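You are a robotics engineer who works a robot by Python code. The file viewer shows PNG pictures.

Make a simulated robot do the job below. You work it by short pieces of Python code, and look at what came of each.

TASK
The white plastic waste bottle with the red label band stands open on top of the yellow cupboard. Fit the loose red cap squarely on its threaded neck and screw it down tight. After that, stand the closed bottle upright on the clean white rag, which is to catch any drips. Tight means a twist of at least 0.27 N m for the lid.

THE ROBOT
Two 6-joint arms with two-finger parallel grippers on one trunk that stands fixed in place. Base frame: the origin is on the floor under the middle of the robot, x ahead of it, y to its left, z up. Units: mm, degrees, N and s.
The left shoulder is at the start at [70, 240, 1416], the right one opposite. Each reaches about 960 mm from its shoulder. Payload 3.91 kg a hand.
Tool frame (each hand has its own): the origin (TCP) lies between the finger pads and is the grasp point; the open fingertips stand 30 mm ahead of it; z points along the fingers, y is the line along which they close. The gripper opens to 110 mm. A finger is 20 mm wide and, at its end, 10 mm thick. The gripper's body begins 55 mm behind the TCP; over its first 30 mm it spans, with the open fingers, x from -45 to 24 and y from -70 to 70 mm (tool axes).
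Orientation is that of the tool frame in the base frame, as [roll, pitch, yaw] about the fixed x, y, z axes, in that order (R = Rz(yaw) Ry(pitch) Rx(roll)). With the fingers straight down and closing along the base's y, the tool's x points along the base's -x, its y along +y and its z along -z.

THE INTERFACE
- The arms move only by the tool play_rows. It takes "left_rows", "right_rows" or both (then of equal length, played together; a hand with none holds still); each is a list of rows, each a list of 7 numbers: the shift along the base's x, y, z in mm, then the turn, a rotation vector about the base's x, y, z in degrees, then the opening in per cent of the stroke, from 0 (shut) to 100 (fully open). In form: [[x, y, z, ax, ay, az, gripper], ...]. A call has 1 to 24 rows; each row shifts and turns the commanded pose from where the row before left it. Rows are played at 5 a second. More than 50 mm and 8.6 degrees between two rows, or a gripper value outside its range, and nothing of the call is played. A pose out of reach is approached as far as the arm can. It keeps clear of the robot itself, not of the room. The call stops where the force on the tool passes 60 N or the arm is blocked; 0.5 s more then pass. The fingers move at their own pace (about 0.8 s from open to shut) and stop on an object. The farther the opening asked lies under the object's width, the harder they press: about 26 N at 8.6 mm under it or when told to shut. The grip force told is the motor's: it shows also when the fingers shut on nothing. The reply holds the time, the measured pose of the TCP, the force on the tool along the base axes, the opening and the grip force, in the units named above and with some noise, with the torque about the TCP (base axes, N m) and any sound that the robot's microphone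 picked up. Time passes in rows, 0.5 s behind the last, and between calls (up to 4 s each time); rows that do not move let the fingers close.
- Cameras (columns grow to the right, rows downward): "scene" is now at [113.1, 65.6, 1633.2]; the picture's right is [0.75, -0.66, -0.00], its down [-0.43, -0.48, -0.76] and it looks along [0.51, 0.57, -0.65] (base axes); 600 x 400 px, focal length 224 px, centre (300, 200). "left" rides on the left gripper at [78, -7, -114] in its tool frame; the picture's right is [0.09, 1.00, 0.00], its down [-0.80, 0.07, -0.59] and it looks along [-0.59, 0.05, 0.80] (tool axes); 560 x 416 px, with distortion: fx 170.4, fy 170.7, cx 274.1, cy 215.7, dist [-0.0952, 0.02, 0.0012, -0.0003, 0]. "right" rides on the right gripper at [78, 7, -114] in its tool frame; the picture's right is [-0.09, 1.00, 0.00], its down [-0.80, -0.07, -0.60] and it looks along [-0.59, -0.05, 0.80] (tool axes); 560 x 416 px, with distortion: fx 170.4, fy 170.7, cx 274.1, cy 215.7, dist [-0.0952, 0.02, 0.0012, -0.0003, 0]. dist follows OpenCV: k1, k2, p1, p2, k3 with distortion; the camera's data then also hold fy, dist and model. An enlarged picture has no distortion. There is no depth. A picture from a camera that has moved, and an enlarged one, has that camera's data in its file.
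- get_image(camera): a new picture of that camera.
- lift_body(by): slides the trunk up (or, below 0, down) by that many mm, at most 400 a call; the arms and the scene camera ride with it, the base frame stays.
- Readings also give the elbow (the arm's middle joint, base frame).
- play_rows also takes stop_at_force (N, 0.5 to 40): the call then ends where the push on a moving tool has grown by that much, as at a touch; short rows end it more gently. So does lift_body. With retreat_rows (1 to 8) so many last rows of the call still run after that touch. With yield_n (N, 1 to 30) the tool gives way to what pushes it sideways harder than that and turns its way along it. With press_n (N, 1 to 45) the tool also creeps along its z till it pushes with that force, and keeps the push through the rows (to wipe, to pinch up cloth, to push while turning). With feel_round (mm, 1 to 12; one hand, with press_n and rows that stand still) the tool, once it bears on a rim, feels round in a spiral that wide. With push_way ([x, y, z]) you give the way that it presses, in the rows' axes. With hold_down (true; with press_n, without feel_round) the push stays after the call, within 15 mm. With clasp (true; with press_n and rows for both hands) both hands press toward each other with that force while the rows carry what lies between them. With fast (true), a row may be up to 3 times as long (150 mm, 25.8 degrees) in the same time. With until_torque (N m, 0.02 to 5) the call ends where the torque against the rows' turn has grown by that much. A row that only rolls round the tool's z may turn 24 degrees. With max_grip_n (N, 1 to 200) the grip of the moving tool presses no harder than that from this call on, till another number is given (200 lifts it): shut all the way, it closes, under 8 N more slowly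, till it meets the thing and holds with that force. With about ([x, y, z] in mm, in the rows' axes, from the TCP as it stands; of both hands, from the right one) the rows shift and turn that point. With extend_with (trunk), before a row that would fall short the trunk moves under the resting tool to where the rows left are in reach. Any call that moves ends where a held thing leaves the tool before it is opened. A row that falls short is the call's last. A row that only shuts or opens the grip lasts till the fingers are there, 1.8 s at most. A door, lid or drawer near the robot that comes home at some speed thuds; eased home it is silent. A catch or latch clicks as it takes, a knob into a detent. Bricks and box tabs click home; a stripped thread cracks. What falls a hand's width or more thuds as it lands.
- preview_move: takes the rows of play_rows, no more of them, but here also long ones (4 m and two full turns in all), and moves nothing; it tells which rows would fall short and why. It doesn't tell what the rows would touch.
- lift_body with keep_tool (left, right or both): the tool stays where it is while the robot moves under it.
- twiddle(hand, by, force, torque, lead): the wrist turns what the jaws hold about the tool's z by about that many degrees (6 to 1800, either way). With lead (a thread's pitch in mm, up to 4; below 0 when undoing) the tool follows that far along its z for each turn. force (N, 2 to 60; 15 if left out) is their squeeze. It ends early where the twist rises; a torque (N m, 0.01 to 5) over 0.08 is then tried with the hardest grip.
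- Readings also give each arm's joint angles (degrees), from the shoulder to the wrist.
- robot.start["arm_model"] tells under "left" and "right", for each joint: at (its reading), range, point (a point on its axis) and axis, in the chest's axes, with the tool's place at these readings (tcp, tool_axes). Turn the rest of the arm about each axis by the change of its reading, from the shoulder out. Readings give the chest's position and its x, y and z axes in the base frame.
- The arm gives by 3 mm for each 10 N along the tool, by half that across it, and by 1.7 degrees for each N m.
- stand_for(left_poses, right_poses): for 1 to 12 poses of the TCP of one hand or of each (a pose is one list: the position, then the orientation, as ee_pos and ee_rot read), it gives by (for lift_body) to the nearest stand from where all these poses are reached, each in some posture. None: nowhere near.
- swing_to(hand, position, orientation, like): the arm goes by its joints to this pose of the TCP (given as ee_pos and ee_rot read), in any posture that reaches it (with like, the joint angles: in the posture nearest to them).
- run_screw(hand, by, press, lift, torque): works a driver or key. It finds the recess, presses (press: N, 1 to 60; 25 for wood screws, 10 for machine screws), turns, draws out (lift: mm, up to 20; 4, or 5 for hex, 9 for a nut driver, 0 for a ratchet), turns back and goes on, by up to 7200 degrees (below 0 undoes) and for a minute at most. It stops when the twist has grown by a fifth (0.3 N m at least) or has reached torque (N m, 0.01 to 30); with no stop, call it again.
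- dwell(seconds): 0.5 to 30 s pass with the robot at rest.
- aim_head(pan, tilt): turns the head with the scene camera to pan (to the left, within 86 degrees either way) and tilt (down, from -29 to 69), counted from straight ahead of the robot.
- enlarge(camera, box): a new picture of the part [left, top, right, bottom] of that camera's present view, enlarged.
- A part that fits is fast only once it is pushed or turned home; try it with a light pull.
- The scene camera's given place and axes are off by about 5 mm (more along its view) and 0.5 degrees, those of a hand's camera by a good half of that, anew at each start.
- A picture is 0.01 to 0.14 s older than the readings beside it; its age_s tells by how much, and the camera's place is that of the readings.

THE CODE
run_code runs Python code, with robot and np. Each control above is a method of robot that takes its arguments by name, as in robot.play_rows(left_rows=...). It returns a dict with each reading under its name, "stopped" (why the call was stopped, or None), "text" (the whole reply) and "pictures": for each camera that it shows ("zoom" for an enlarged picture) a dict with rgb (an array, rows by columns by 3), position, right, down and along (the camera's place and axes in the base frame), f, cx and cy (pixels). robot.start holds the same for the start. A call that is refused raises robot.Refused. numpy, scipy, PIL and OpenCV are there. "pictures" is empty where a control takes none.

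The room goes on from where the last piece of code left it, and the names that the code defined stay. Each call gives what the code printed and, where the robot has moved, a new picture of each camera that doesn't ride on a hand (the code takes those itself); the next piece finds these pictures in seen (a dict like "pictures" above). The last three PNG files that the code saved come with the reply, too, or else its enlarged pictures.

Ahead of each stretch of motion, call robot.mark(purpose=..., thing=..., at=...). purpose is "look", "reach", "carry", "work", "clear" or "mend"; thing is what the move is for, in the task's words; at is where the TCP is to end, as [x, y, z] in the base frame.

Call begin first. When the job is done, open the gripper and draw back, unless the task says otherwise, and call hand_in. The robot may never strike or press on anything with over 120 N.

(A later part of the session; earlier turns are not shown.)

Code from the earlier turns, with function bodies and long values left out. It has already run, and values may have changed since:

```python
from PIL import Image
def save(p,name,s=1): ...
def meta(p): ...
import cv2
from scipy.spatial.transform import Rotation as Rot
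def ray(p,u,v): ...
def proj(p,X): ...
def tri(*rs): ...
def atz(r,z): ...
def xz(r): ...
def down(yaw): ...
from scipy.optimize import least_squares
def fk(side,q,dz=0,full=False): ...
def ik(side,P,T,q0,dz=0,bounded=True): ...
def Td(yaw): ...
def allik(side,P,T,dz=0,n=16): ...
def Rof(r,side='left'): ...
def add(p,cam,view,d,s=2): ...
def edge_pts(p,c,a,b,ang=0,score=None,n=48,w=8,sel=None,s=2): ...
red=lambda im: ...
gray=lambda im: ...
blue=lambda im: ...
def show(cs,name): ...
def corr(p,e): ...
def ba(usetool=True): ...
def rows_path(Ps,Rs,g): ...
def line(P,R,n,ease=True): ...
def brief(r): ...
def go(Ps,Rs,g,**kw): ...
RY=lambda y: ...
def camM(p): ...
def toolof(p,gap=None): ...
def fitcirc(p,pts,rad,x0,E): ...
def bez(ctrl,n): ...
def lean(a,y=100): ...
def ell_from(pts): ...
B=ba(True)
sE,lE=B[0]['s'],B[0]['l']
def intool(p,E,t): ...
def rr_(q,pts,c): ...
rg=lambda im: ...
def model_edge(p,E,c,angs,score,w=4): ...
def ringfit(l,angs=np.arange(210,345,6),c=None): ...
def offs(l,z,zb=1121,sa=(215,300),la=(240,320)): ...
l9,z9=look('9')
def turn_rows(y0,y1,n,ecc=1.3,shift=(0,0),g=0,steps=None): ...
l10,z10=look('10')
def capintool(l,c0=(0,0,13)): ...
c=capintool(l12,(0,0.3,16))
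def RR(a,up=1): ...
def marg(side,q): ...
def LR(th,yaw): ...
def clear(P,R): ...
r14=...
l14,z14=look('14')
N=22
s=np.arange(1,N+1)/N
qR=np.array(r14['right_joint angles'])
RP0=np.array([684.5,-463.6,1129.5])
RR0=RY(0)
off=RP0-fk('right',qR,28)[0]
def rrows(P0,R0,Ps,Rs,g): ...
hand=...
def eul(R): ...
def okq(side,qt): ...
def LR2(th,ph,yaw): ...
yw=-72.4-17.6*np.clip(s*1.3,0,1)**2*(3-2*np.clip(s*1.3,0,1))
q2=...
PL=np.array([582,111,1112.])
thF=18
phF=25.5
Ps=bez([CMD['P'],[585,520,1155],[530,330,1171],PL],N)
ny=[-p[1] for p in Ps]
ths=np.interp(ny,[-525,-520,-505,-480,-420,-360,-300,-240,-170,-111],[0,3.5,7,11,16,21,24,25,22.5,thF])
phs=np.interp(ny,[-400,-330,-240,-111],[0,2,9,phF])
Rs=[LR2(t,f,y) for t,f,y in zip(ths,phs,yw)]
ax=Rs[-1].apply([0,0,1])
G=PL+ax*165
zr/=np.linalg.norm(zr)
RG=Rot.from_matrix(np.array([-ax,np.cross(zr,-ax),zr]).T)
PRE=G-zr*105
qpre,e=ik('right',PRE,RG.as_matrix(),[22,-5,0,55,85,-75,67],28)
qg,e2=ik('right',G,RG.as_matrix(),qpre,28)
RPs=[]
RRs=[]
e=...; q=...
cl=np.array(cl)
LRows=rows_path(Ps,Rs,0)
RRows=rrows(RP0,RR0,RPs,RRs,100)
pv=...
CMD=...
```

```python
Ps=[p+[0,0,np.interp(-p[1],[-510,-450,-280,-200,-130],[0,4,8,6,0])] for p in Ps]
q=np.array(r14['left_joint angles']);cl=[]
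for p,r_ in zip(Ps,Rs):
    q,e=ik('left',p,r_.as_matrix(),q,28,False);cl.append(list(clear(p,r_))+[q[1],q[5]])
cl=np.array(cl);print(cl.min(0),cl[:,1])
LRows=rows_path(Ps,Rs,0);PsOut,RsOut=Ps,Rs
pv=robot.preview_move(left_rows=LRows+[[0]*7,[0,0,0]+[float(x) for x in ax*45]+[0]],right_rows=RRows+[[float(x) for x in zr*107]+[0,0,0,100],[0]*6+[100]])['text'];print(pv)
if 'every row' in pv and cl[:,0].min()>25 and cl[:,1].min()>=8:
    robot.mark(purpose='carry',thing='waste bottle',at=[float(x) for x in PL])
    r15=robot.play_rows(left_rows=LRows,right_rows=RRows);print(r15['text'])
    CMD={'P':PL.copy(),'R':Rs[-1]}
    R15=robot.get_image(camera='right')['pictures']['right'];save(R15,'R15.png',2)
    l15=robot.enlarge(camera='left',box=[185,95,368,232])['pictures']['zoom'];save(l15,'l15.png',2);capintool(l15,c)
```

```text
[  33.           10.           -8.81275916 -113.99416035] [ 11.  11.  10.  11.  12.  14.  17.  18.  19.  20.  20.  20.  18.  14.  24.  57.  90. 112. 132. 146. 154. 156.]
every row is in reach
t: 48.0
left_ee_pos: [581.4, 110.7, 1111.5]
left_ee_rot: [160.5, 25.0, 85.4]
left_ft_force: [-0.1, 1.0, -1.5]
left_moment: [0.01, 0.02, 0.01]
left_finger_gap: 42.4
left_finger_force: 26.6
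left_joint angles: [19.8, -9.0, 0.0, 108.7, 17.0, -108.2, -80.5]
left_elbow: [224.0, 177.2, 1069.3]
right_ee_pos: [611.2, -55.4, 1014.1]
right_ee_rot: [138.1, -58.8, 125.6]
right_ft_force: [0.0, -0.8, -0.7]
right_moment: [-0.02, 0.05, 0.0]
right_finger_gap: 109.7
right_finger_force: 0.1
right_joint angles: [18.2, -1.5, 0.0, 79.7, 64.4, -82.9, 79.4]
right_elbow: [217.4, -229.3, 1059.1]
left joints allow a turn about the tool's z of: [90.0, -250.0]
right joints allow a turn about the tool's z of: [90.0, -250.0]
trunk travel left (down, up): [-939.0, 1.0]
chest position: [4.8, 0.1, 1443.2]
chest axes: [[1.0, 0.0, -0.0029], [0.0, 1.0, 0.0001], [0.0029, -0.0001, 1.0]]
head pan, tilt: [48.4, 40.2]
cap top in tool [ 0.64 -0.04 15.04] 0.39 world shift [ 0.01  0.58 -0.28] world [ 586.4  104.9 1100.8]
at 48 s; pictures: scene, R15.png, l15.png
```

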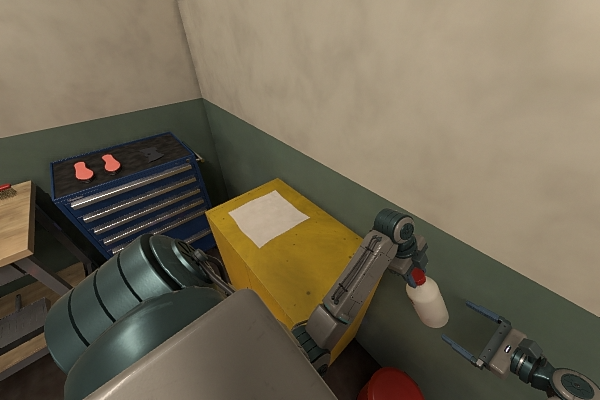

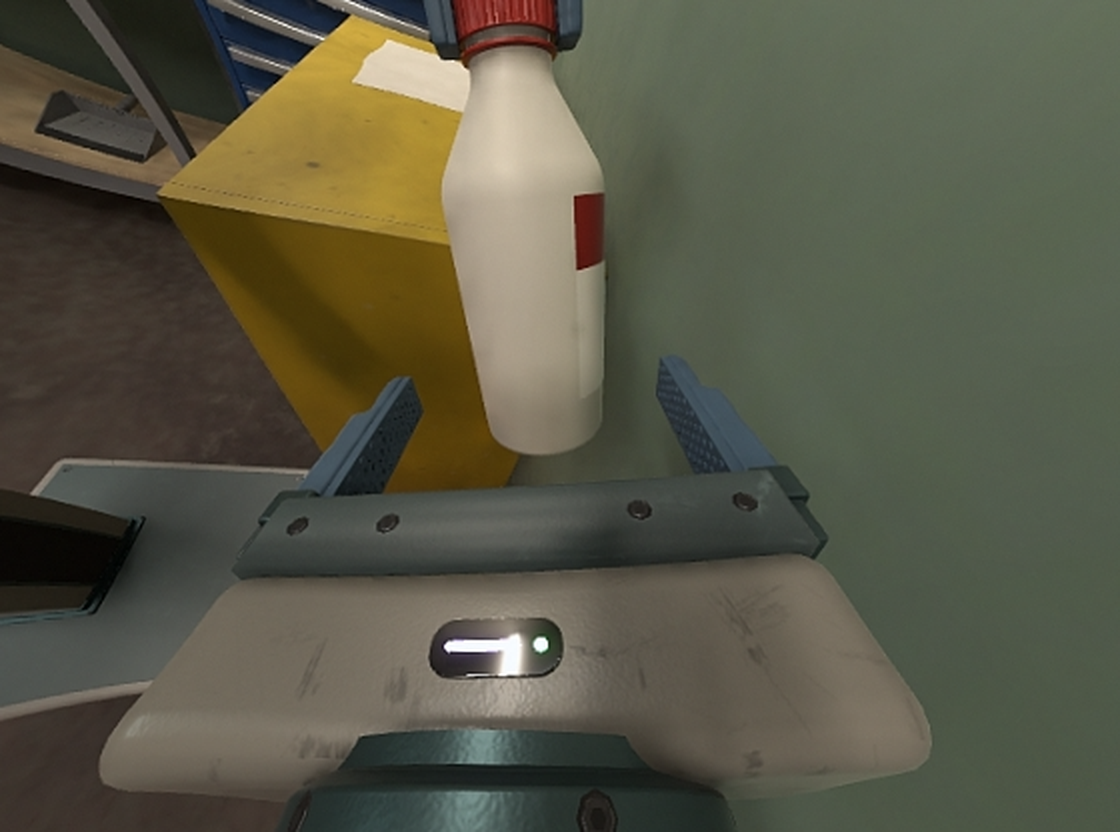

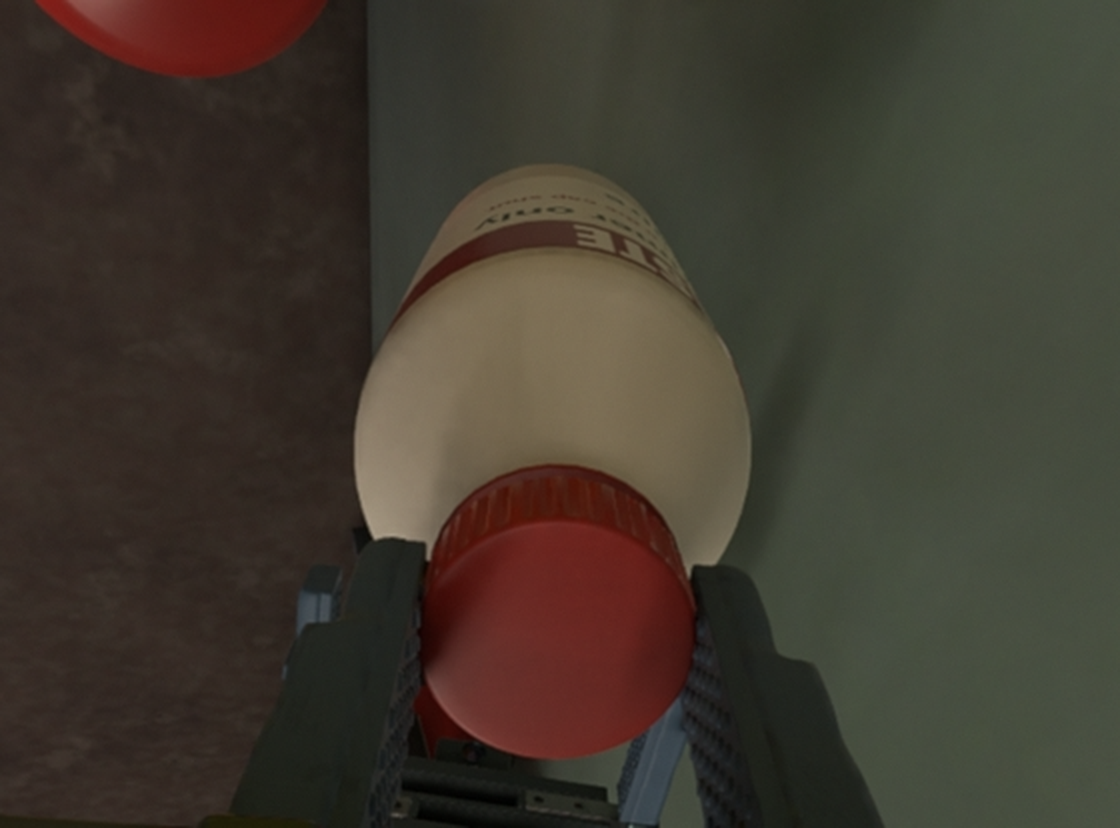

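```python
def tl(l,u,v,z):
    q=intool(l,lE,toolof(l));return atz(ray(q,u/2,v/2),z)
print('base edge', tl(l10,545,4,238),tl(l9,545,2,240),tl(l15,545,164,236))
print('band top',tl(l14,550,65,99),tl(l15,550,248,99))
RL=Rof(r15);PLm=np.array(r15['left_ee_pos']);RRm=Rof(r15,'right');PRm=np.array(r15['right_ee_pos'])
print('axis pt in right tool',RRm.inv().apply(PLm+RL.apply([0.6,0,165])-PRm), RRm.inv().apply(RL.apply([0,0,1])))
r15z=robot.enlarge(camera='right',box=[130,0,430,240])['pictures']['zoom']
s15z=robot.enlarge(camera='scene',box=[365,255,515,365])['pictures']['zoom']
def overlay(p,name,E=np.zeros(6)):
    im=cv2.resize(np.asarray(p['rgb']).astype(np.uint8),None,fx=2,fy=2,interpolation=cv2.INTER_CUBIC)
    a=np.radians(np.arange(0,360,10))
    for z,rad in ((36.5,21.8),(99,42),(165,42),(238,42)):
        for w in proj(corr(p,E),PLm+RL.apply(np.c_[rad*np.cos(a)+.6,rad*np.sin(a),np.full(36,z)])): cv2.circle(im,tuple(np.round(w*2).astype(int)),2,(0,255,0),-1)
    Image.fromarray(im).save(name)
overlay(r15z,'o1.png');overlay(s15z,'o2.png',sE)
```

```text
base edge [ 40.7  -4.3 238. ] [ 40.8  -4.3 240. ] [ 43.3  -5.8 236. ]
band top [42.5 -4.4 99. ] [42.5 -4.7 99. ]
axis pt in right tool [ -2.73951159   0.45986769 107.97613018] [-0.99999563 -0.00028209 -0.00294312]
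at 48 s; pictures: o1.png, o2.png
```

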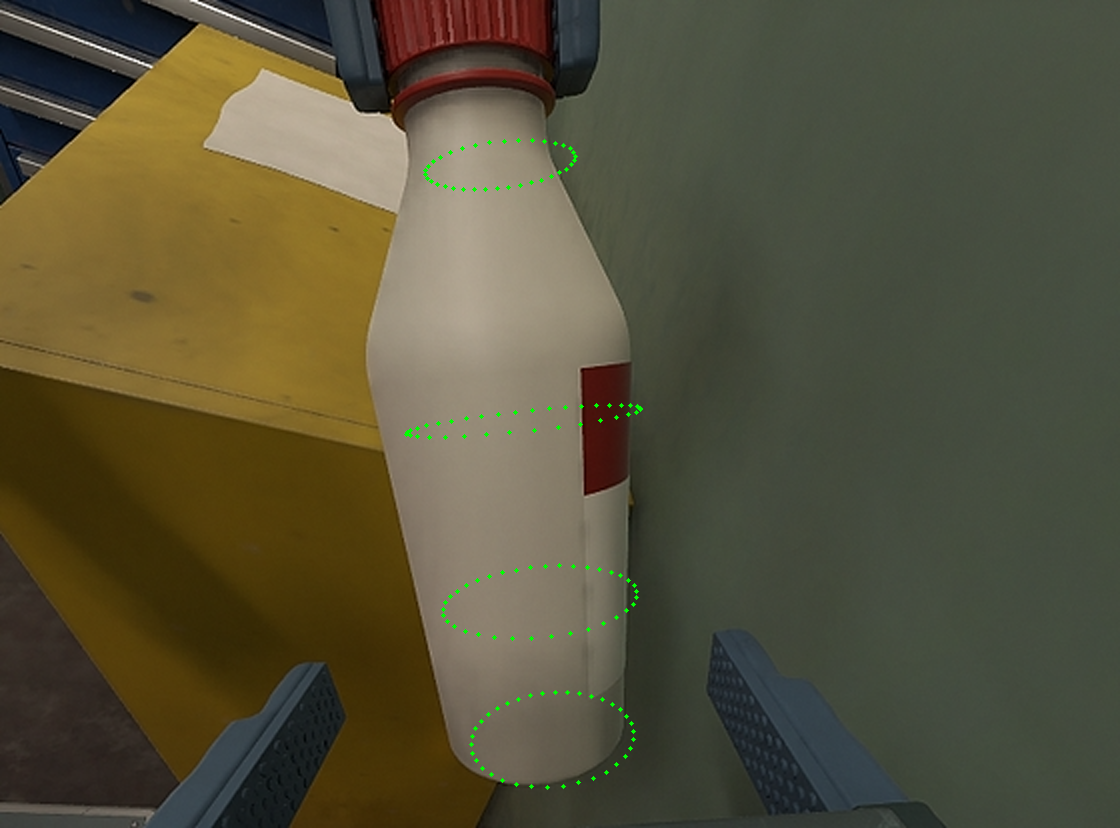

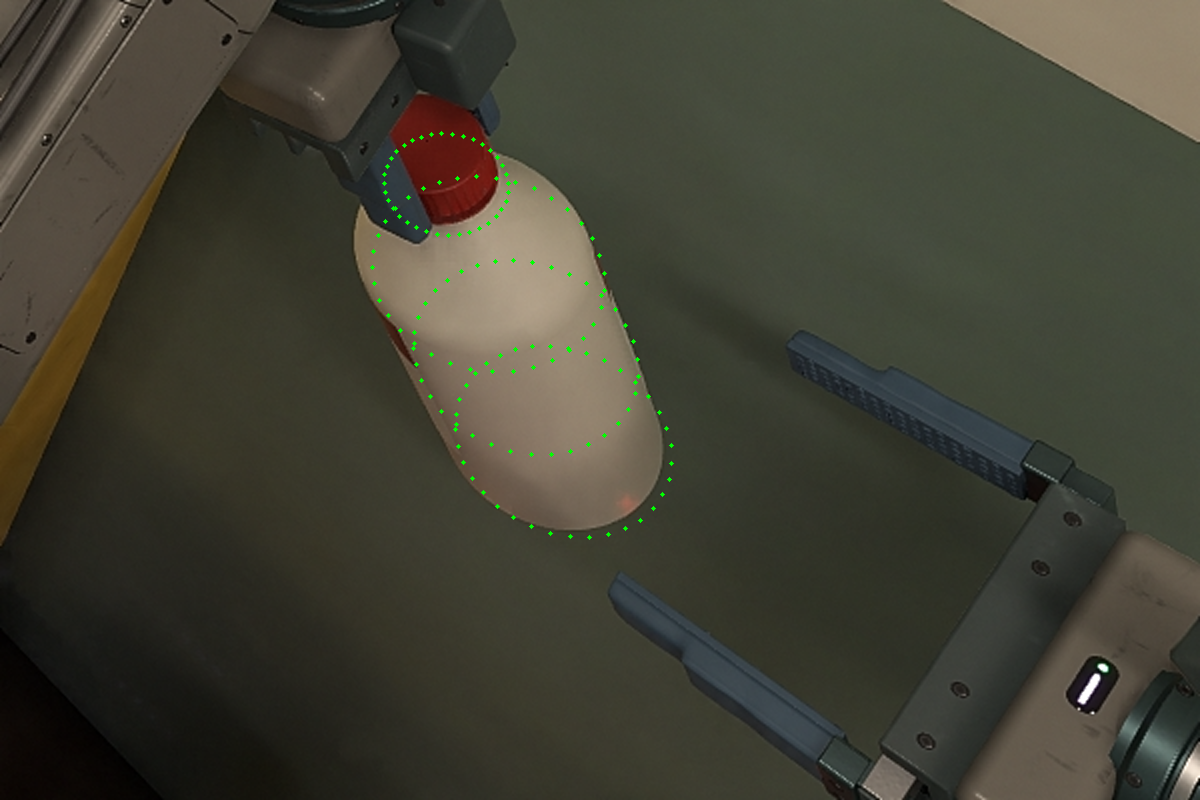

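```python
print(meta(R15),meta(r15z))
print('cam in tool',RRm.inv().apply(R15['position']-PRm))
tips=[(9.4,-54.85,30),(-9.4,-54.85,30),(9.4,54.85,30),(-9.4,54.85,30)]
print(proj(r15z,PRm+RRm.apply(tips))*2)
print(proj(R15,PRm+RRm.apply(tips))*2)
for a_,b_ in (((574,196),(581,368)),((577,270),(584,495)),((659,358),(714,633)),((353,84),(204,146))):
    o,d=ray(R15,a_[0]/2,a_[1]/2);print(proj(r15z,o+200*d)*2,b_)
print('rag corner r4',proj(r15z,B[4]['r4'])*2,'A',proj(r15z,B[4]['A'])*2)
print('scene tips',proj(corr(s15z,sE),PRm+RRm.apply(tips))*2)
print(toolof(l15))
overlay(R15,'o1.png')
```

```text
{'position': array([ 575. , -125.8, 1129.1]), 'right': array([ 0.9605, -0.0681,  0.2698]), 'down': array([ 0.073 , -0.8739, -0.4805]), 'along': array([ 0.2685,  0.4812, -0.8345]), 'f': 170.4, 'cx': 274.1, 'cy': 215.7, 'fy': 170.7, 'dist': array([-0.0952,  0.02  ,  0.0012, -0.0003,  0.    ]), 'model': 'radial', 'age_s': 0.036} {'position': array([ 575. , -125.8, 1129.1]), 'right': array([ 0.9605, -0.0681,  0.2698]), 'down': array([ 0.073 , -0.8739, -0.4805]), 'along': array([ 0.2685,  0.4812, -0.8345]), 'f': 261.5, 'cx': 269.8, 'cy': 373.6, 'age_s': 0.036}
cam in tool [  79.63014202    8.03507335 -114.39439706]
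[[355.97327099 665.60715248]
 [372.85150717 716.65210533]
 [717.30577172 636.55883775]
 [710.59191159 691.29429612]]
[[430.17803048 378.93288775]
 [440.58899853 411.69624791]
 [662.19213442 360.35796906]
 [658.33624149 395.37213609]]
[[581.20938816 368.64882102]] (581, 368)
[[584.86956631 494.0040876 ]] (584, 495)
[[712.26204301 632.96665498]] (714, 633)
[[204.53230856 150.27713246]] (204, 146)
rag corner r4 [[220.3103555  166.62549265]] A [[167.30177796 314.20720748]]
scene tips [[627.92500429 578.74267766]
 [637.79455805 600.94176015]
 [791.60904735 356.06817252]
 [798.82640663 380.46412856]]
{'left_ee_pos': array([ 581.89713733,  110.69750235, 1113.93923548]), 'left_ee_rot': array([160.44648054,  25.05588855,  85.36445403]), 'left_finger_gap': None}
at 48 s; pictures: o1.png
```

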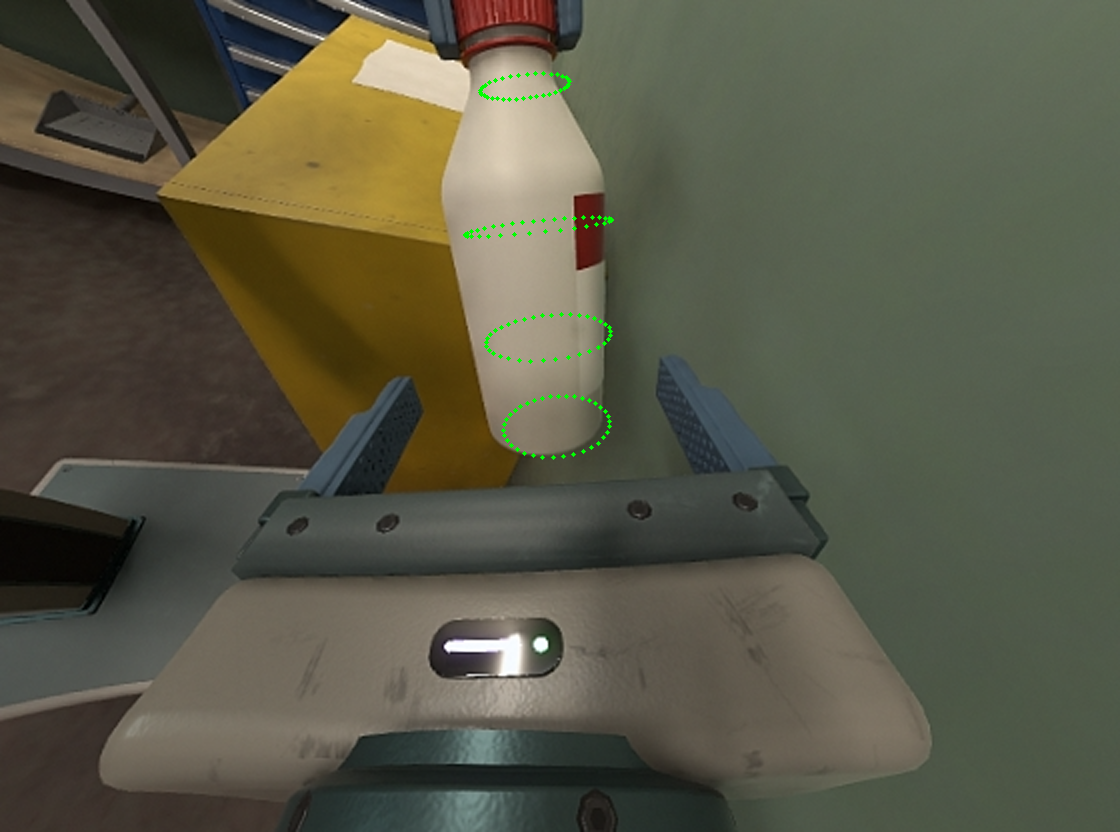

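```python
# right camera's mount error from its fingertips and far marks
def fE(e):
    q=corr(r15z,e)
    return np.r_[(proj(q,PRm+RRm.apply(tips))*2-[(325,662),(346,717),(714,633),(707,692)]).ravel()/3,(proj(q,[B[4]['r4'],B[4]['A'],B[4]['D'],B[4]['C']])*2-[(204,146),(141,296),(333,229),(235,221)]).ravel()/3,e/[4,4,10,.4,.4,.4]]
sR=least_squares(fE,np.zeros(6));rE=sR.x;print(rE.round(2),sR.fun.round(1))
overlay(r15z,'o1.png',rE)
robot.mark(purpose='reach',thing='waste bottle',at=[float(x) for x in G])
k=np.arange(0,8)/7;k=np.diff(k*k*(3-2*k))
rows=[[float(x) for x in zr*106*w]+[0,0,0,g] for w,g in zip(k,[100,100,100,100,100,96,90])]
r16=robot.play_rows(right_rows=rows);print(r16['text'])
r16z=robot.enlarge(camera='right',box=[150,70,400,260])['pictures']['zoom'];save(r16z,'r16.png',2)
l16=robot.enlarge(camera='left',box=[185,95,368,232])['pictures']['zoom'];save(l16,'l16.png',2)
```

```text
[ 3.52 -1.76 11.29 -0.26  0.43 -0.05] [ 0.1  0.2 -0.3  0.2  0.1 -0.3 -0.  -0.3 -0.6  0.1  0.7  0.   0.4  0.1 -0.  -0.   0.9 -0.4  1.1 -0.6  1.1 -0.1]
t: 50.2
left_ee_pos: [581.7, 110.6, 1113.6]
left_ee_rot: [160.6, 24.9, 85.4]
left_ft_force: [-0.2, 0.5, 0.1]
left_moment: [0.06, 0.01, 0.02]
left_finger_gap: 42.4
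left_finger_force: 26.4
left_joint angles: [19.8, -9.0, 0.0, 108.8, 17.0, -108.3, -80.4]
left_elbow: [224.0, 177.2, 1069.3]
right_ee_pos: [631.0, 41.0, 972.4]
right_ee_rot: [138.0, -58.9, 125.8]
right_ft_force: [-0.7, 0.5, -0.5]
right_moment: [-0.03, 0.0, -0.02]
right_finger_gap: 99.0
right_finger_force: 0.1
right_joint angles: [21.6, -11.0, 0.0, 66.5, 56.9, -75.5, 72.4]
right_elbow: [238.1, -163.3, 1079.1]
right joints allow a turn about the tool's z of: [100.0, -240.0]
trunk travel left (down, up): [-939.0, 1.0]
chest position: [4.9, 0.5, 1443.2]
chest axes: [[1.0, 0.0, -0.003], [0.0, 1.0, -0.0002], [0.003, 0.0002, 1.0]]
head pan, tilt: [48.4, 40.2]
at 50 s; pictures: scene, o1.png, r16.png, l16.png
```

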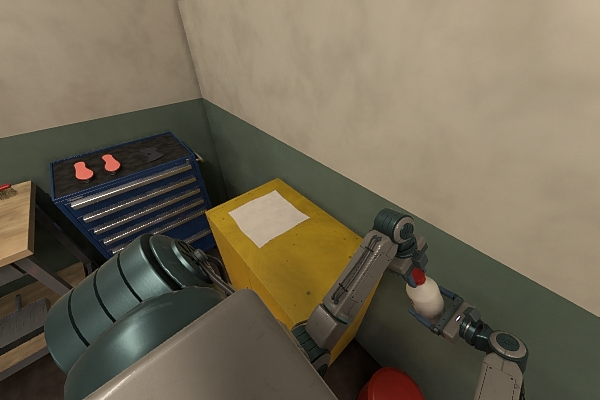

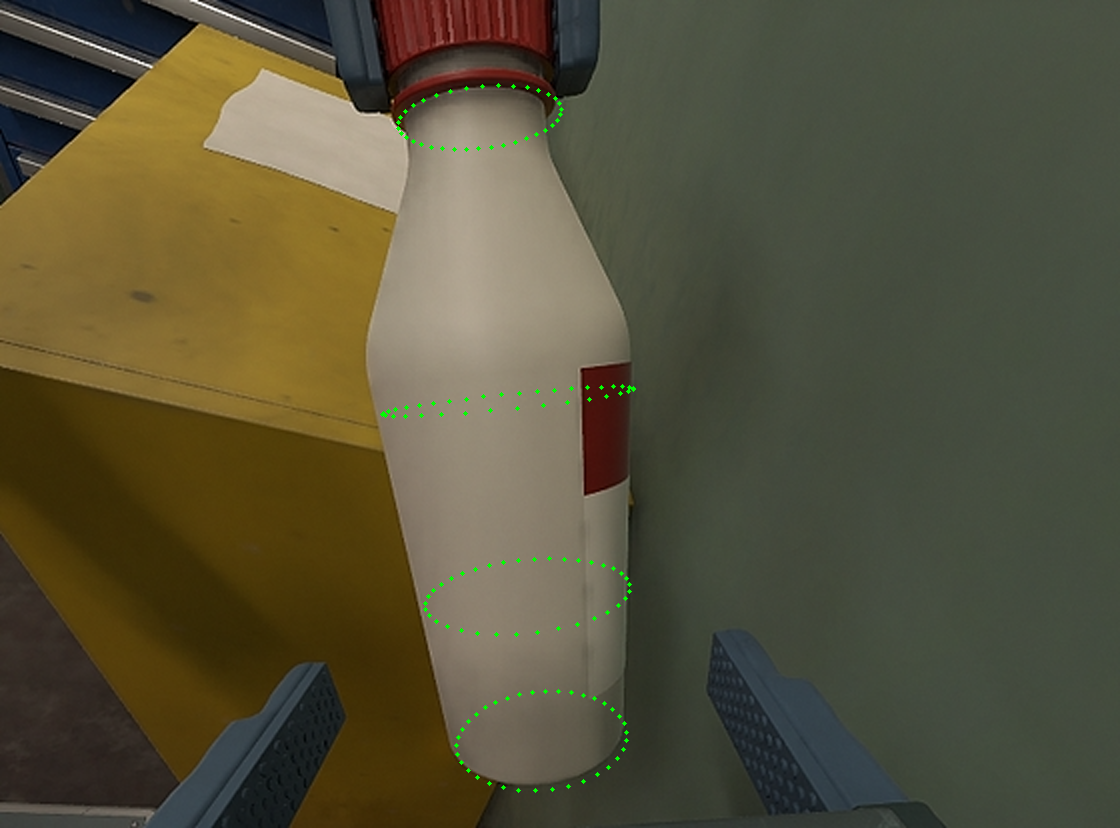

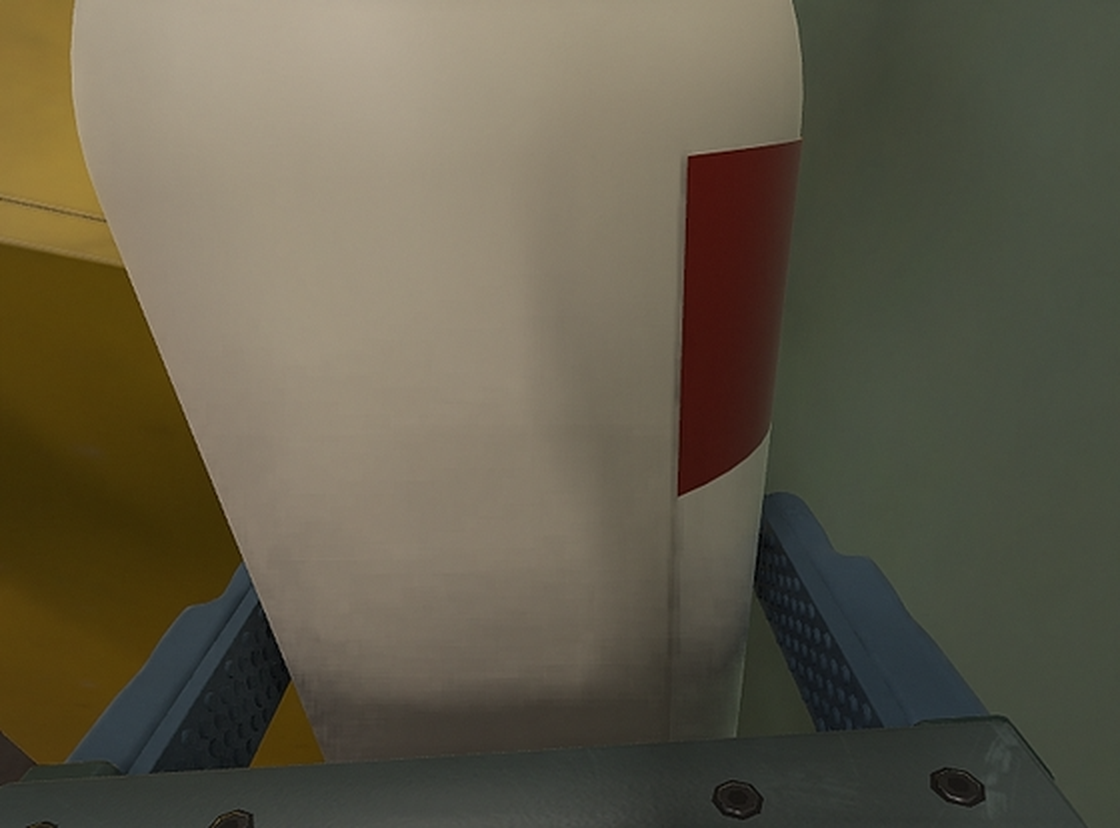

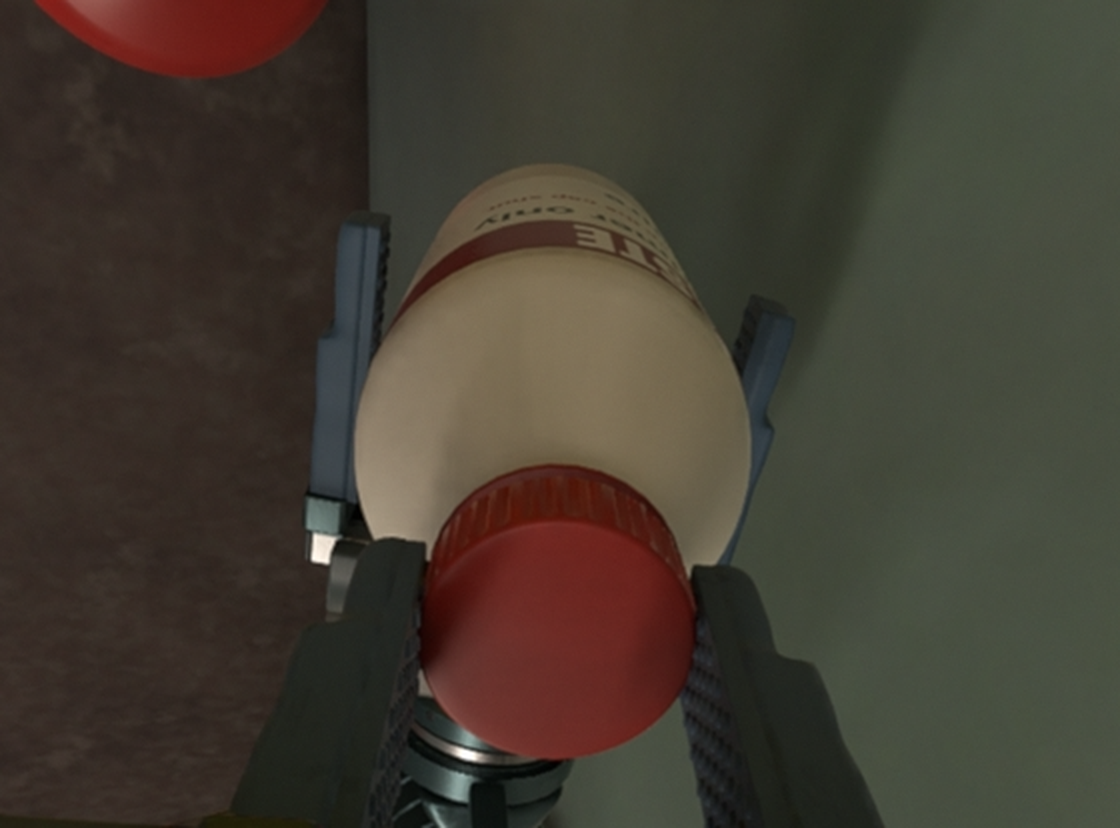

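```python
q=dict(r16z)
for k_ in ('position','right','down','along'): q[k_]=r15z[k_]
q=corr(q,rE);Ri=RRm.inv();q['position']=Ri.apply(q['position']-PRm)
for k_ in ('right','down','along'): q[k_]=Ri.apply(q[k_])
sil=[ray(q,u/2,v/2) for u,v in ((107,220),(246,562),(328,762),(795,200),(766,497),(736,737))]
def fs(x):
    a=np.array([1,x[2],0]);p=np.array([0,x[0],x[1]])
    return [abs((o-p)@np.cross(d,a))/np.linalg.norm(np.cross(d,a))-42.3 for o,d in sil]
sx=least_squares(fs,[0,0,0]);print(sx.x,sx.fun)
dy=float(np.clip(sx.x[0],-3,3))*.8
robot.mark(purpose='reach',thing='waste bottle',at=[float(x) for x in G])
d=RG.apply([0,dy,0])
r17=robot.play_rows(right_rows=[[float(x) for x in d]+[0,0,0,84],[0]*6+[78],[0]*6+[0],[0]*6+[0],[0]*6+[0],[0]*6+[0]]);print(r17['text'])
def twist(r):
    a=Rof(r).apply([0,0,1]);print('twist left',round(-np.array(r['left_moment'])@a,3),'right',round(np.array(r['right_moment'])@a,3),'axial force left',round(-np.array(r['left_ft_force'])@a,1),'hand roll',round((Rof(r)*RsOut[-1].inv()).as_rotvec(degrees=True)@a,1))
twist(r17)
l17=robot.enlarge(camera='left',box=[205,120,355,232])['pictures']['zoom'];save(l17,'l17.png',2)
```

```text
[-0.84975253  3.13064454  0.00095404] [-0.00698796  0.0372654  -0.03287827 -0.19090837  0.34966699 -0.16057902]
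t: 52.4
left_ee_pos: [582.0, 110.5, 1113.6]
left_ee_rot: [160.4, 25.2, 85.4]
left_ft_force: [0.6, -0.7, -1.3]
left_mean force: [0.11, 0.0, -0.92]
left_moment: [-0.04, 0.0, 0.0]
left_finger_gap: 42.4
left_finger_force: 26.3
left_joint angles: [19.8, -9.0, 0.0, 108.7, 17.0, -108.2, -80.4]
left_elbow: [224.0, 177.2, 1069.3]
right_ee_pos: [630.0, 40.9, 973.4]
right_ee_rot: [138.3, -58.9, 125.5]
right_ft_force: [-0.3, -0.3, 0.3]
right_mean force: [-0.27, 0.23, 0.44]
right_moment: [0.02, -0.08, 0.03]
right_finger_gap: 84.2
right_finger_force: 26.2
right_joint angles: [21.5, -11.0, 0.0, 66.8, 56.7, -75.7, 72.6]
right_elbow: [236.8, -160.4, 1074.9]
right joints allow a turn about the tool's z of: [100.0, -240.0]
trunk travel left (down, up): [-939.0, 1.0]
chest position: [5.0, 0.6, 1443.2]
chest axes: [[1.0, 0.0, -0.003], [0.0, 1.0, -0.0002], [0.003, 0.0002, 1.0]]
head pan, tilt: [48.4, 40.2]
twist left 0.012 right 0.015 axial force left -1.6 hand roll 0.2
at 52 s; pictures: scene, l17.png
```

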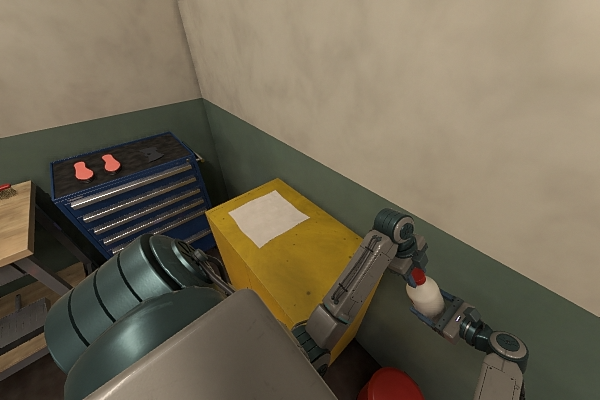

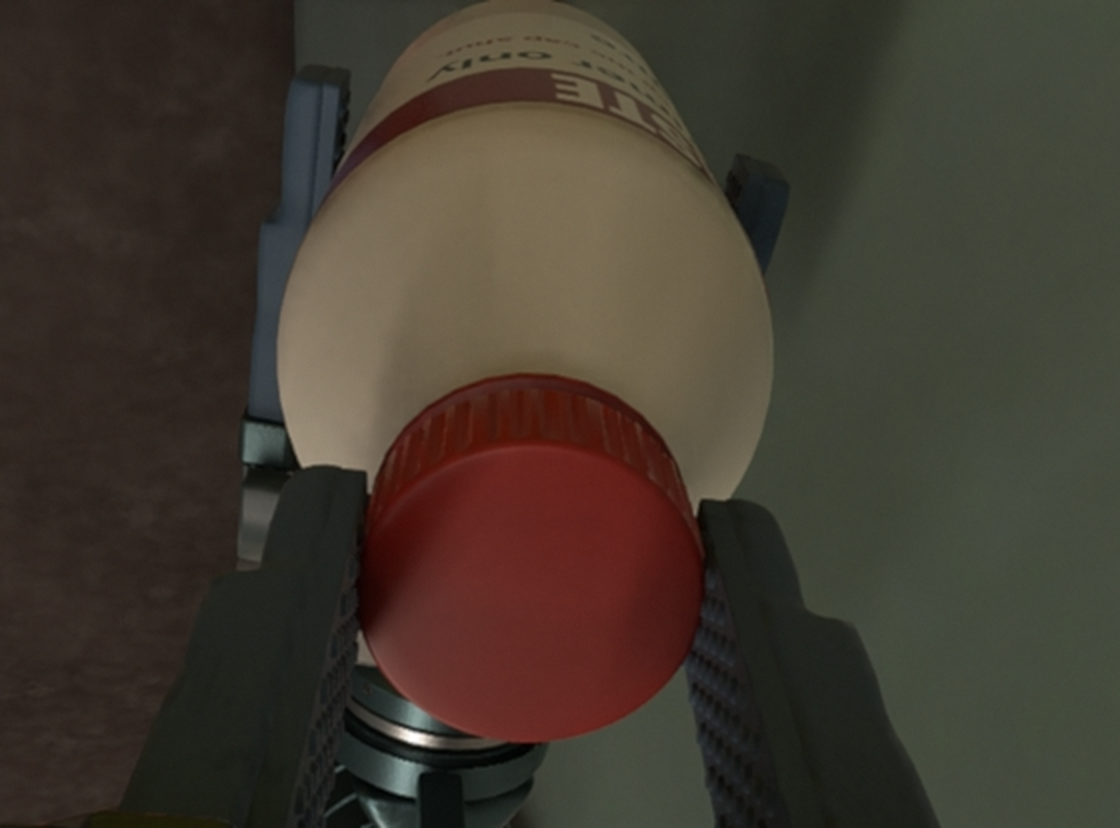

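```python
robot.mark(purpose='work',thing='red cap',at=[float(x) for x in PL])
row=[float(x) for x in np.r_[ax*0.024,ax*2.5,0]]
r18=robot.play_rows(left_rows=[row]*24,until_torque=0.38);print(r18['text']);twist(r18)
l18=robot.enlarge(camera='left',box=[205,120,355,232])['pictures']['zoom'];save(l18,'l18.png',2)
r18z=robot.enlarge(camera='right',box=[150,70,400,260])['pictures']['zoom'];save(r18z,'r18.png',2)
```

```text
t: 54.9
left_ee_pos: [581.5, 110.5, 1113.7]
left_ee_rot: [156.1, 20.5, 73.3]
left_ft_force: [0.3, 0.6, -0.4]
left_moment: [-0.01, -0.01, -0.02]
left_finger_gap: 42.4
left_finger_force: 26.2
left_joint angles: [19.9, -9.0, 0.0, 108.7, 17.0, -108.6, -92.5]
left_elbow: [227.3, 175.6, 1068.6]
right_ee_pos: [629.0, 40.4, 973.1]
right_ee_rot: [137.7, -59.1, 125.2]
right_ft_force: [-0.4, 0.5, 0.1]
right_moment: [0.0, 0.01, 0.01]
right_finger_gap: 84.2
right_finger_force: 25.9
right_joint angles: [21.0, -11.0, 0.0, 67.3, 56.9, -75.0, 72.8]
right_elbow: [236.1, -163.0, 1077.2]
left joints allow a turn about the tool's z of: [80.0, -260.0]
trunk travel left (down, up): [-939.0, 1.0]
chest position: [4.8, 0.6, 1443.2]
chest axes: [[1.0, 0.0, -0.0029], [0.0, 1.0, -0.0002], [0.0029, 0.0002, 1.0]]
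head pan, tilt: [48.4, 40.2]
stopped in row 6 (left hand): the torque grew by the amount asked; the commanded pose is now the measured one
twist left -0.018 right -0.013 axial force left -0.2 hand roll 12.3
at 55 s; pictures: scene, l18.png, r18.png
```

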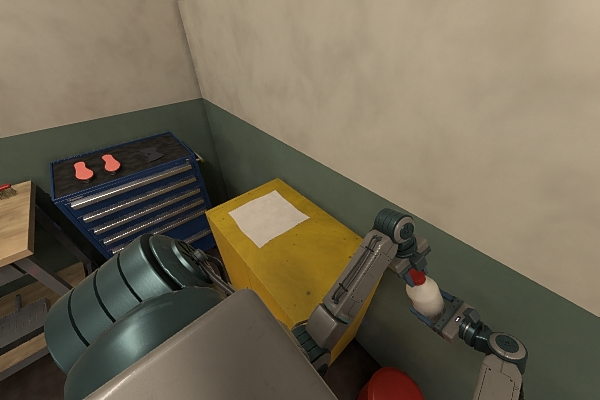

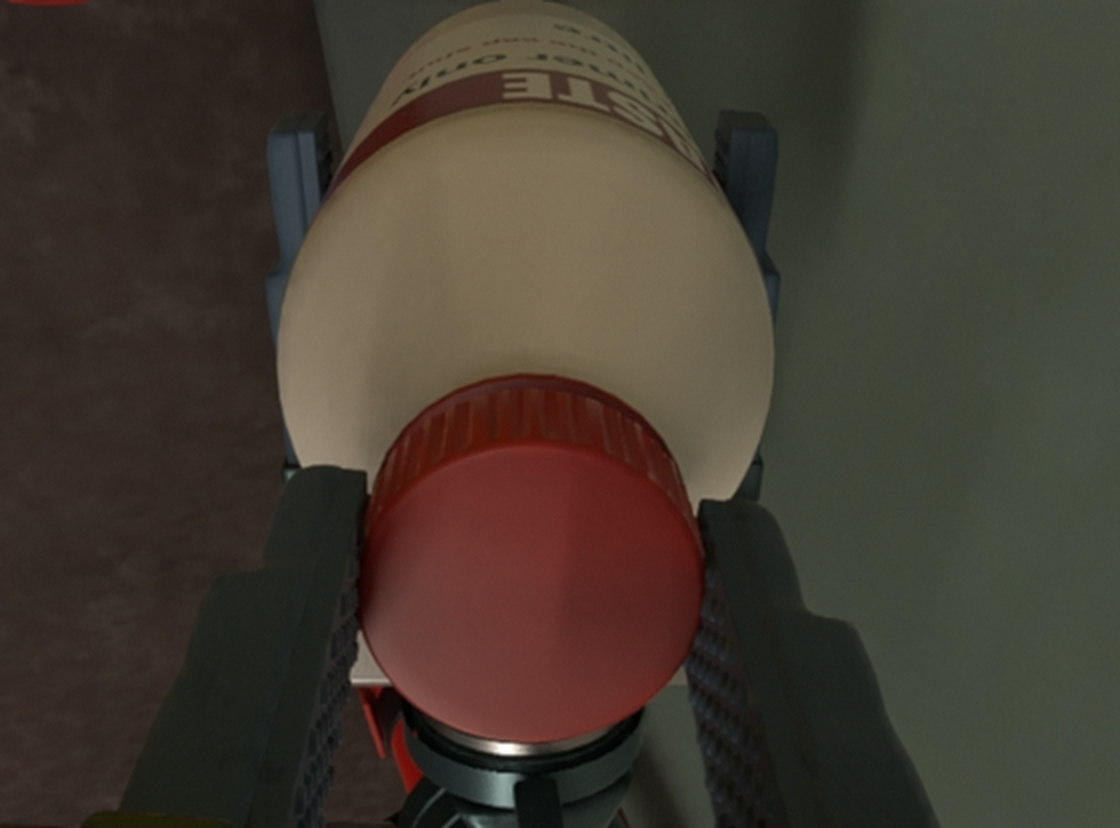

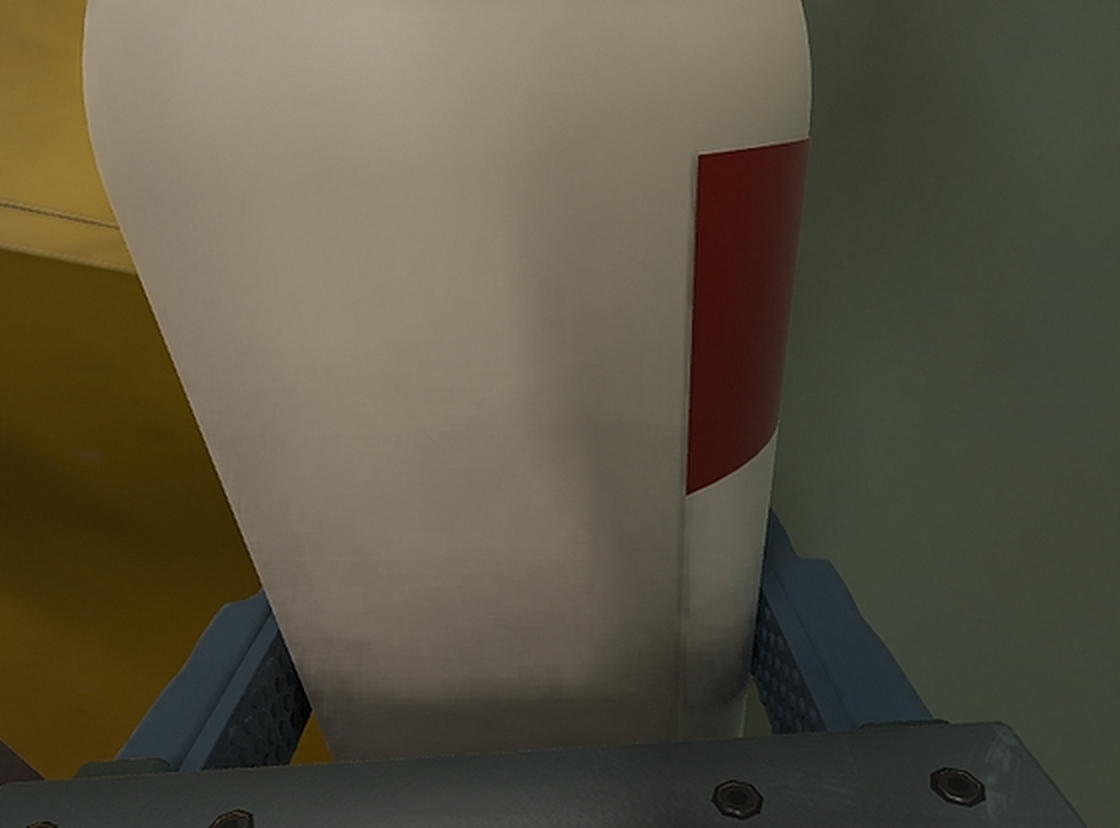

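```python
robot.mark(purpose='work',thing='red cap',at=[float(x) for x in PL])
a=Rof(r18).apply([0,0,1])
row=[float(x) for x in np.r_[0,0,0,a*1.5,0]]
r19=robot.play_rows(left_rows=[row]*2,until_torque=0.52);brief(r19);twist(r19)
l19=robot.enlarge(camera='left',box=[205,120,355,232])['pictures']['zoom'];save(l19,'l19.png',2);capintool(l19,c)
```

```text
t 55.7; stopped None; left_ee_pos [581.6, 110.8, 1113.5]; left_ee_rot [155.6, 19.9, 71.6]; left_ft_force [1.0, -0.3, 0.4]; left_moment [-0.21, 0.03, 0.37]; left_finger_gap 42.4; left_finger_force 26.2; left_joint angles [20.0, -8.9, 0.0, 108.6, 17.1, -108.6, -94.1]; trunk travel left (down, up) [-939.0, 1.0]; 
  >> left joints allow a turn about the tool's z of: [70.0, -260.0]
twist left 0.391 right 0.433 axial force left -0.1 hand roll 14.0
cap top in tool [ 0.53  0.09 15.3 ] 0.25 world shift [ 0.24  0.46 -0.15] world [ 586.8  105.5 1099.2]
at 56 s; pictures: scene, l19.png
```

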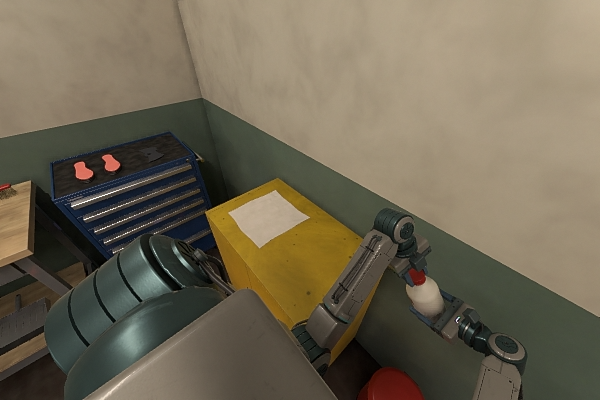

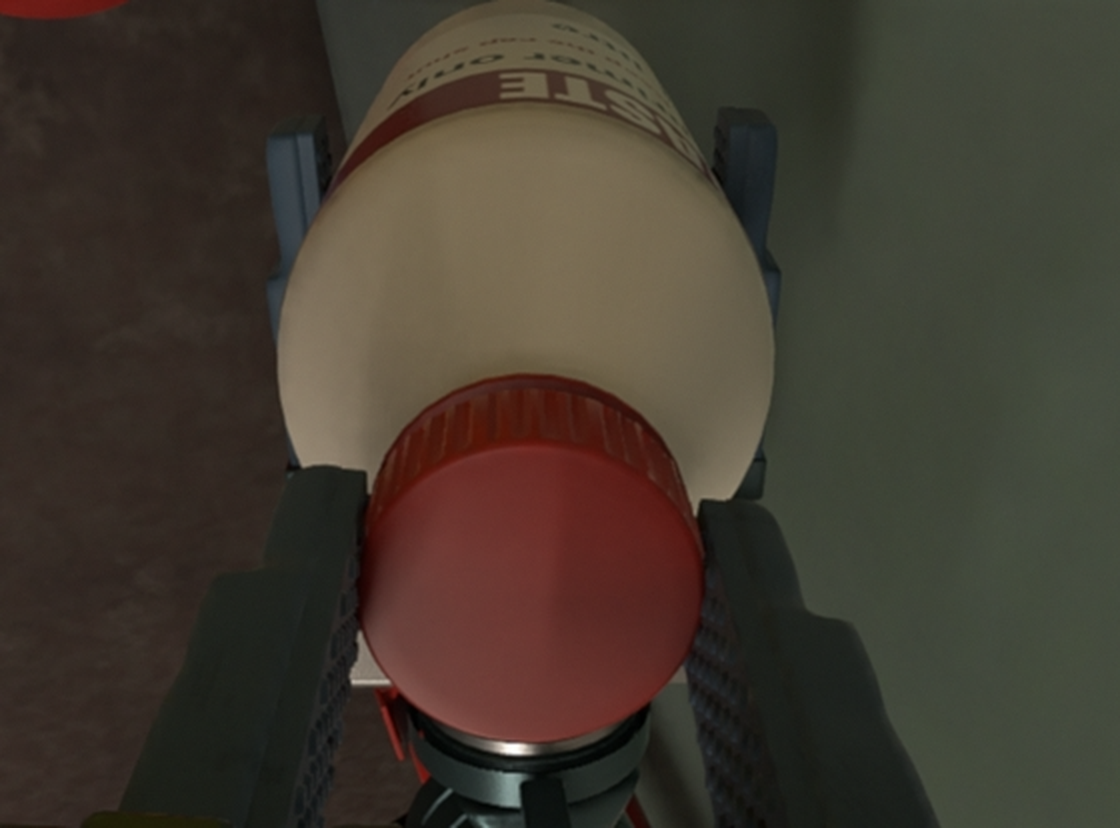

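```python
robot.mark(purpose='clear',thing='waste bottle',at=[float(x) for x in G-zr*110])
k=np.arange(0,7)/6;k=np.diff(k*k*(3-2*k))
r20=robot.play_rows(right_rows=[[0]*6+[100]]+[[float(x) for x in -zr*110*w]+[0,0,0,100] for w in k]);brief(r20);print(r20['right_ee_pos'],r20['right_finger_gap'])
r20z=robot.enlarge(camera='right',box=[205,0,305,70])['pictures']['zoom'];save(r20z,'r20.png',2)
l20=robot.enlarge(camera='left',box=[185,95,368,232])['pictures']['zoom'];save(l20,'l20.png',2);capintool(l20,c)
t20=toolof(l20)
CMD={'P':(np.array(r20['left_ee_pos'])+t20['left_ee_pos'])/2,'R':Rof(r20)}
yw0=(LR2(thF,phF,0).inv()*CMD['R']).as_rotvec(degrees=True);print(yw0)
N=24
PE=np.array([522,750,1156.])
Ps=bez([CMD['P'],[545,250,1172],[522,480,1168],PE],N)
yy=[p[1] for p in Ps]
ths=np.interp(yy,[111,170,240,300,360,420,480,540,600,660],[thF,23,27.5,27,23.5,18,12.5,7,2.5,0])
phs=np.interp(yy,[111,240,330,400],[phF,9,2,0])
yw=np.interp(yy,[111,750],[-yw0[2],-90])
Rs=[LR2(t,f,y) for t,f,y in zip(ths,phs,yw)]
q=np.array(r20['left_joint angles']);cl=[]
for p,r_ in zip(Ps,Rs):
    q,e=ik('left',p,r_.as_matrix(),q,28,False);cl.append(list(p)+list(clear(p,r_))+[q[1],q[5],q[6]])
cl=np.array(cl);print(cl.round(1))
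W=np.array(rows_path(Ps,Rs,0));print(np.linalg.norm(W[:,:3],axis=1).max(),np.linalg.norm(W[:,3:6],axis=1).max())
pv=robot.preview_move(left_rows=rows_path(Ps,Rs,0))['text'];print(pv)
```

```text
t 58.1; stopped None; left_ee_pos [580.9, 110.1, 1113.7]; left_ee_rot [155.2, 19.5, 70.8]; left_ft_force [-0.2, -0.6, -0.3]; left_moment [0.05, 0.02, -0.03]; left_finger_gap 42.4; left_finger_force 26.1; left_joint angles [19.9, -9.0, 0.0, 108.7, 16.9, -108.5, -95.0]; trunk travel left (down, up) [-939.0, 1.0]; 
  >> right joints allow a turn about the tool's z of: [90.0, -250.0]
[610.8, -58.4, 1016.3] 110.2
cap top in tool [ 0.73  0.04 14.85] 0.55 world shift [ 0.26  0.65 -0.23] world [ 587.1  106.2 1099.2]
[  0.15443845   0.06572502 104.83478473]
[[ 580.9  113.9 1114.2   51.   154.    -8.6 -108.2  -94.9]
 [ 578.7  122.5 1117.6   50.   146.    -7.8 -108.6  -94.9]
 [ 575.4  136.3 1122.7   49.   129.    -6.5 -109.2  -94.8]
 [ 571.1  155.1 1128.7   47.   107.    -4.5 -109.6  -94.7]
 [ 566.3  178.5 1135.2   45.    77.    -1.7 -109.9  -94.5]
 [ 561.2  205.9 1141.5   44.    39.     1.8 -110.   -93.9]
 [ 556.   237.  1147.2   41.    19.     6.2 -109.4  -93.1]
 [ 550.9  271.1 1152.1   46.    21.    12.4 -109.5  -90.5]
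 [ 546.1  307.6 1156.1   53.    23.    19.2 -109.2  -87.7]
 [ 541.7  346.  1159.2   66.    24.    26.5 -109.2  -84.9]
 [ 537.7  385.7 1161.3   81.    23.    33.9 -108.5  -82.6]
 [ 534.2  426.  1162.6   98.    22.    40.6 -107.5  -81.7]
 [ 531.2  466.3 1163.2  116.    21.    46.3 -106.5  -82.5]
 [ 528.7  506.1 1163.3  133.    20.    50.3 -106.4  -84.8]
 [ 526.7  544.9 1162.8  149.    20.    53.  -107.2  -88.3]
 [ 525.1  581.9 1162.1  162.    20.    54.7 -107.9  -92.4]
 [ 523.9  616.7 1161.1  172.    21.    55.7 -108.4  -96.6]
 [ 523.1  648.7 1160.1  178.    20.    56.3 -108.4 -100.9]
 [ 522.6  677.3 1159.   180.    20.    56.9 -107.7 -104.7]
 [ 522.2  702.  1158.1  181.    19.    57.2 -106.6 -108.2]
 [ 522.1  722.1 1157.2  181.    18.    57.2 -105.8 -111.2]
 [ 522.   737.2 1156.6  181.    17.    57.1 -105.2 -113.6]
 [ 522.   746.7 1156.1  181.    17.    57.  -104.8 -115.2]
 [ 522.   750.  1156.   181.    17.    57.  -104.6 -115.7]]
40.46414689901213 4.279967597681538
every row is in reach
at 58 s; pictures: scene, r20.png, l20.png
```

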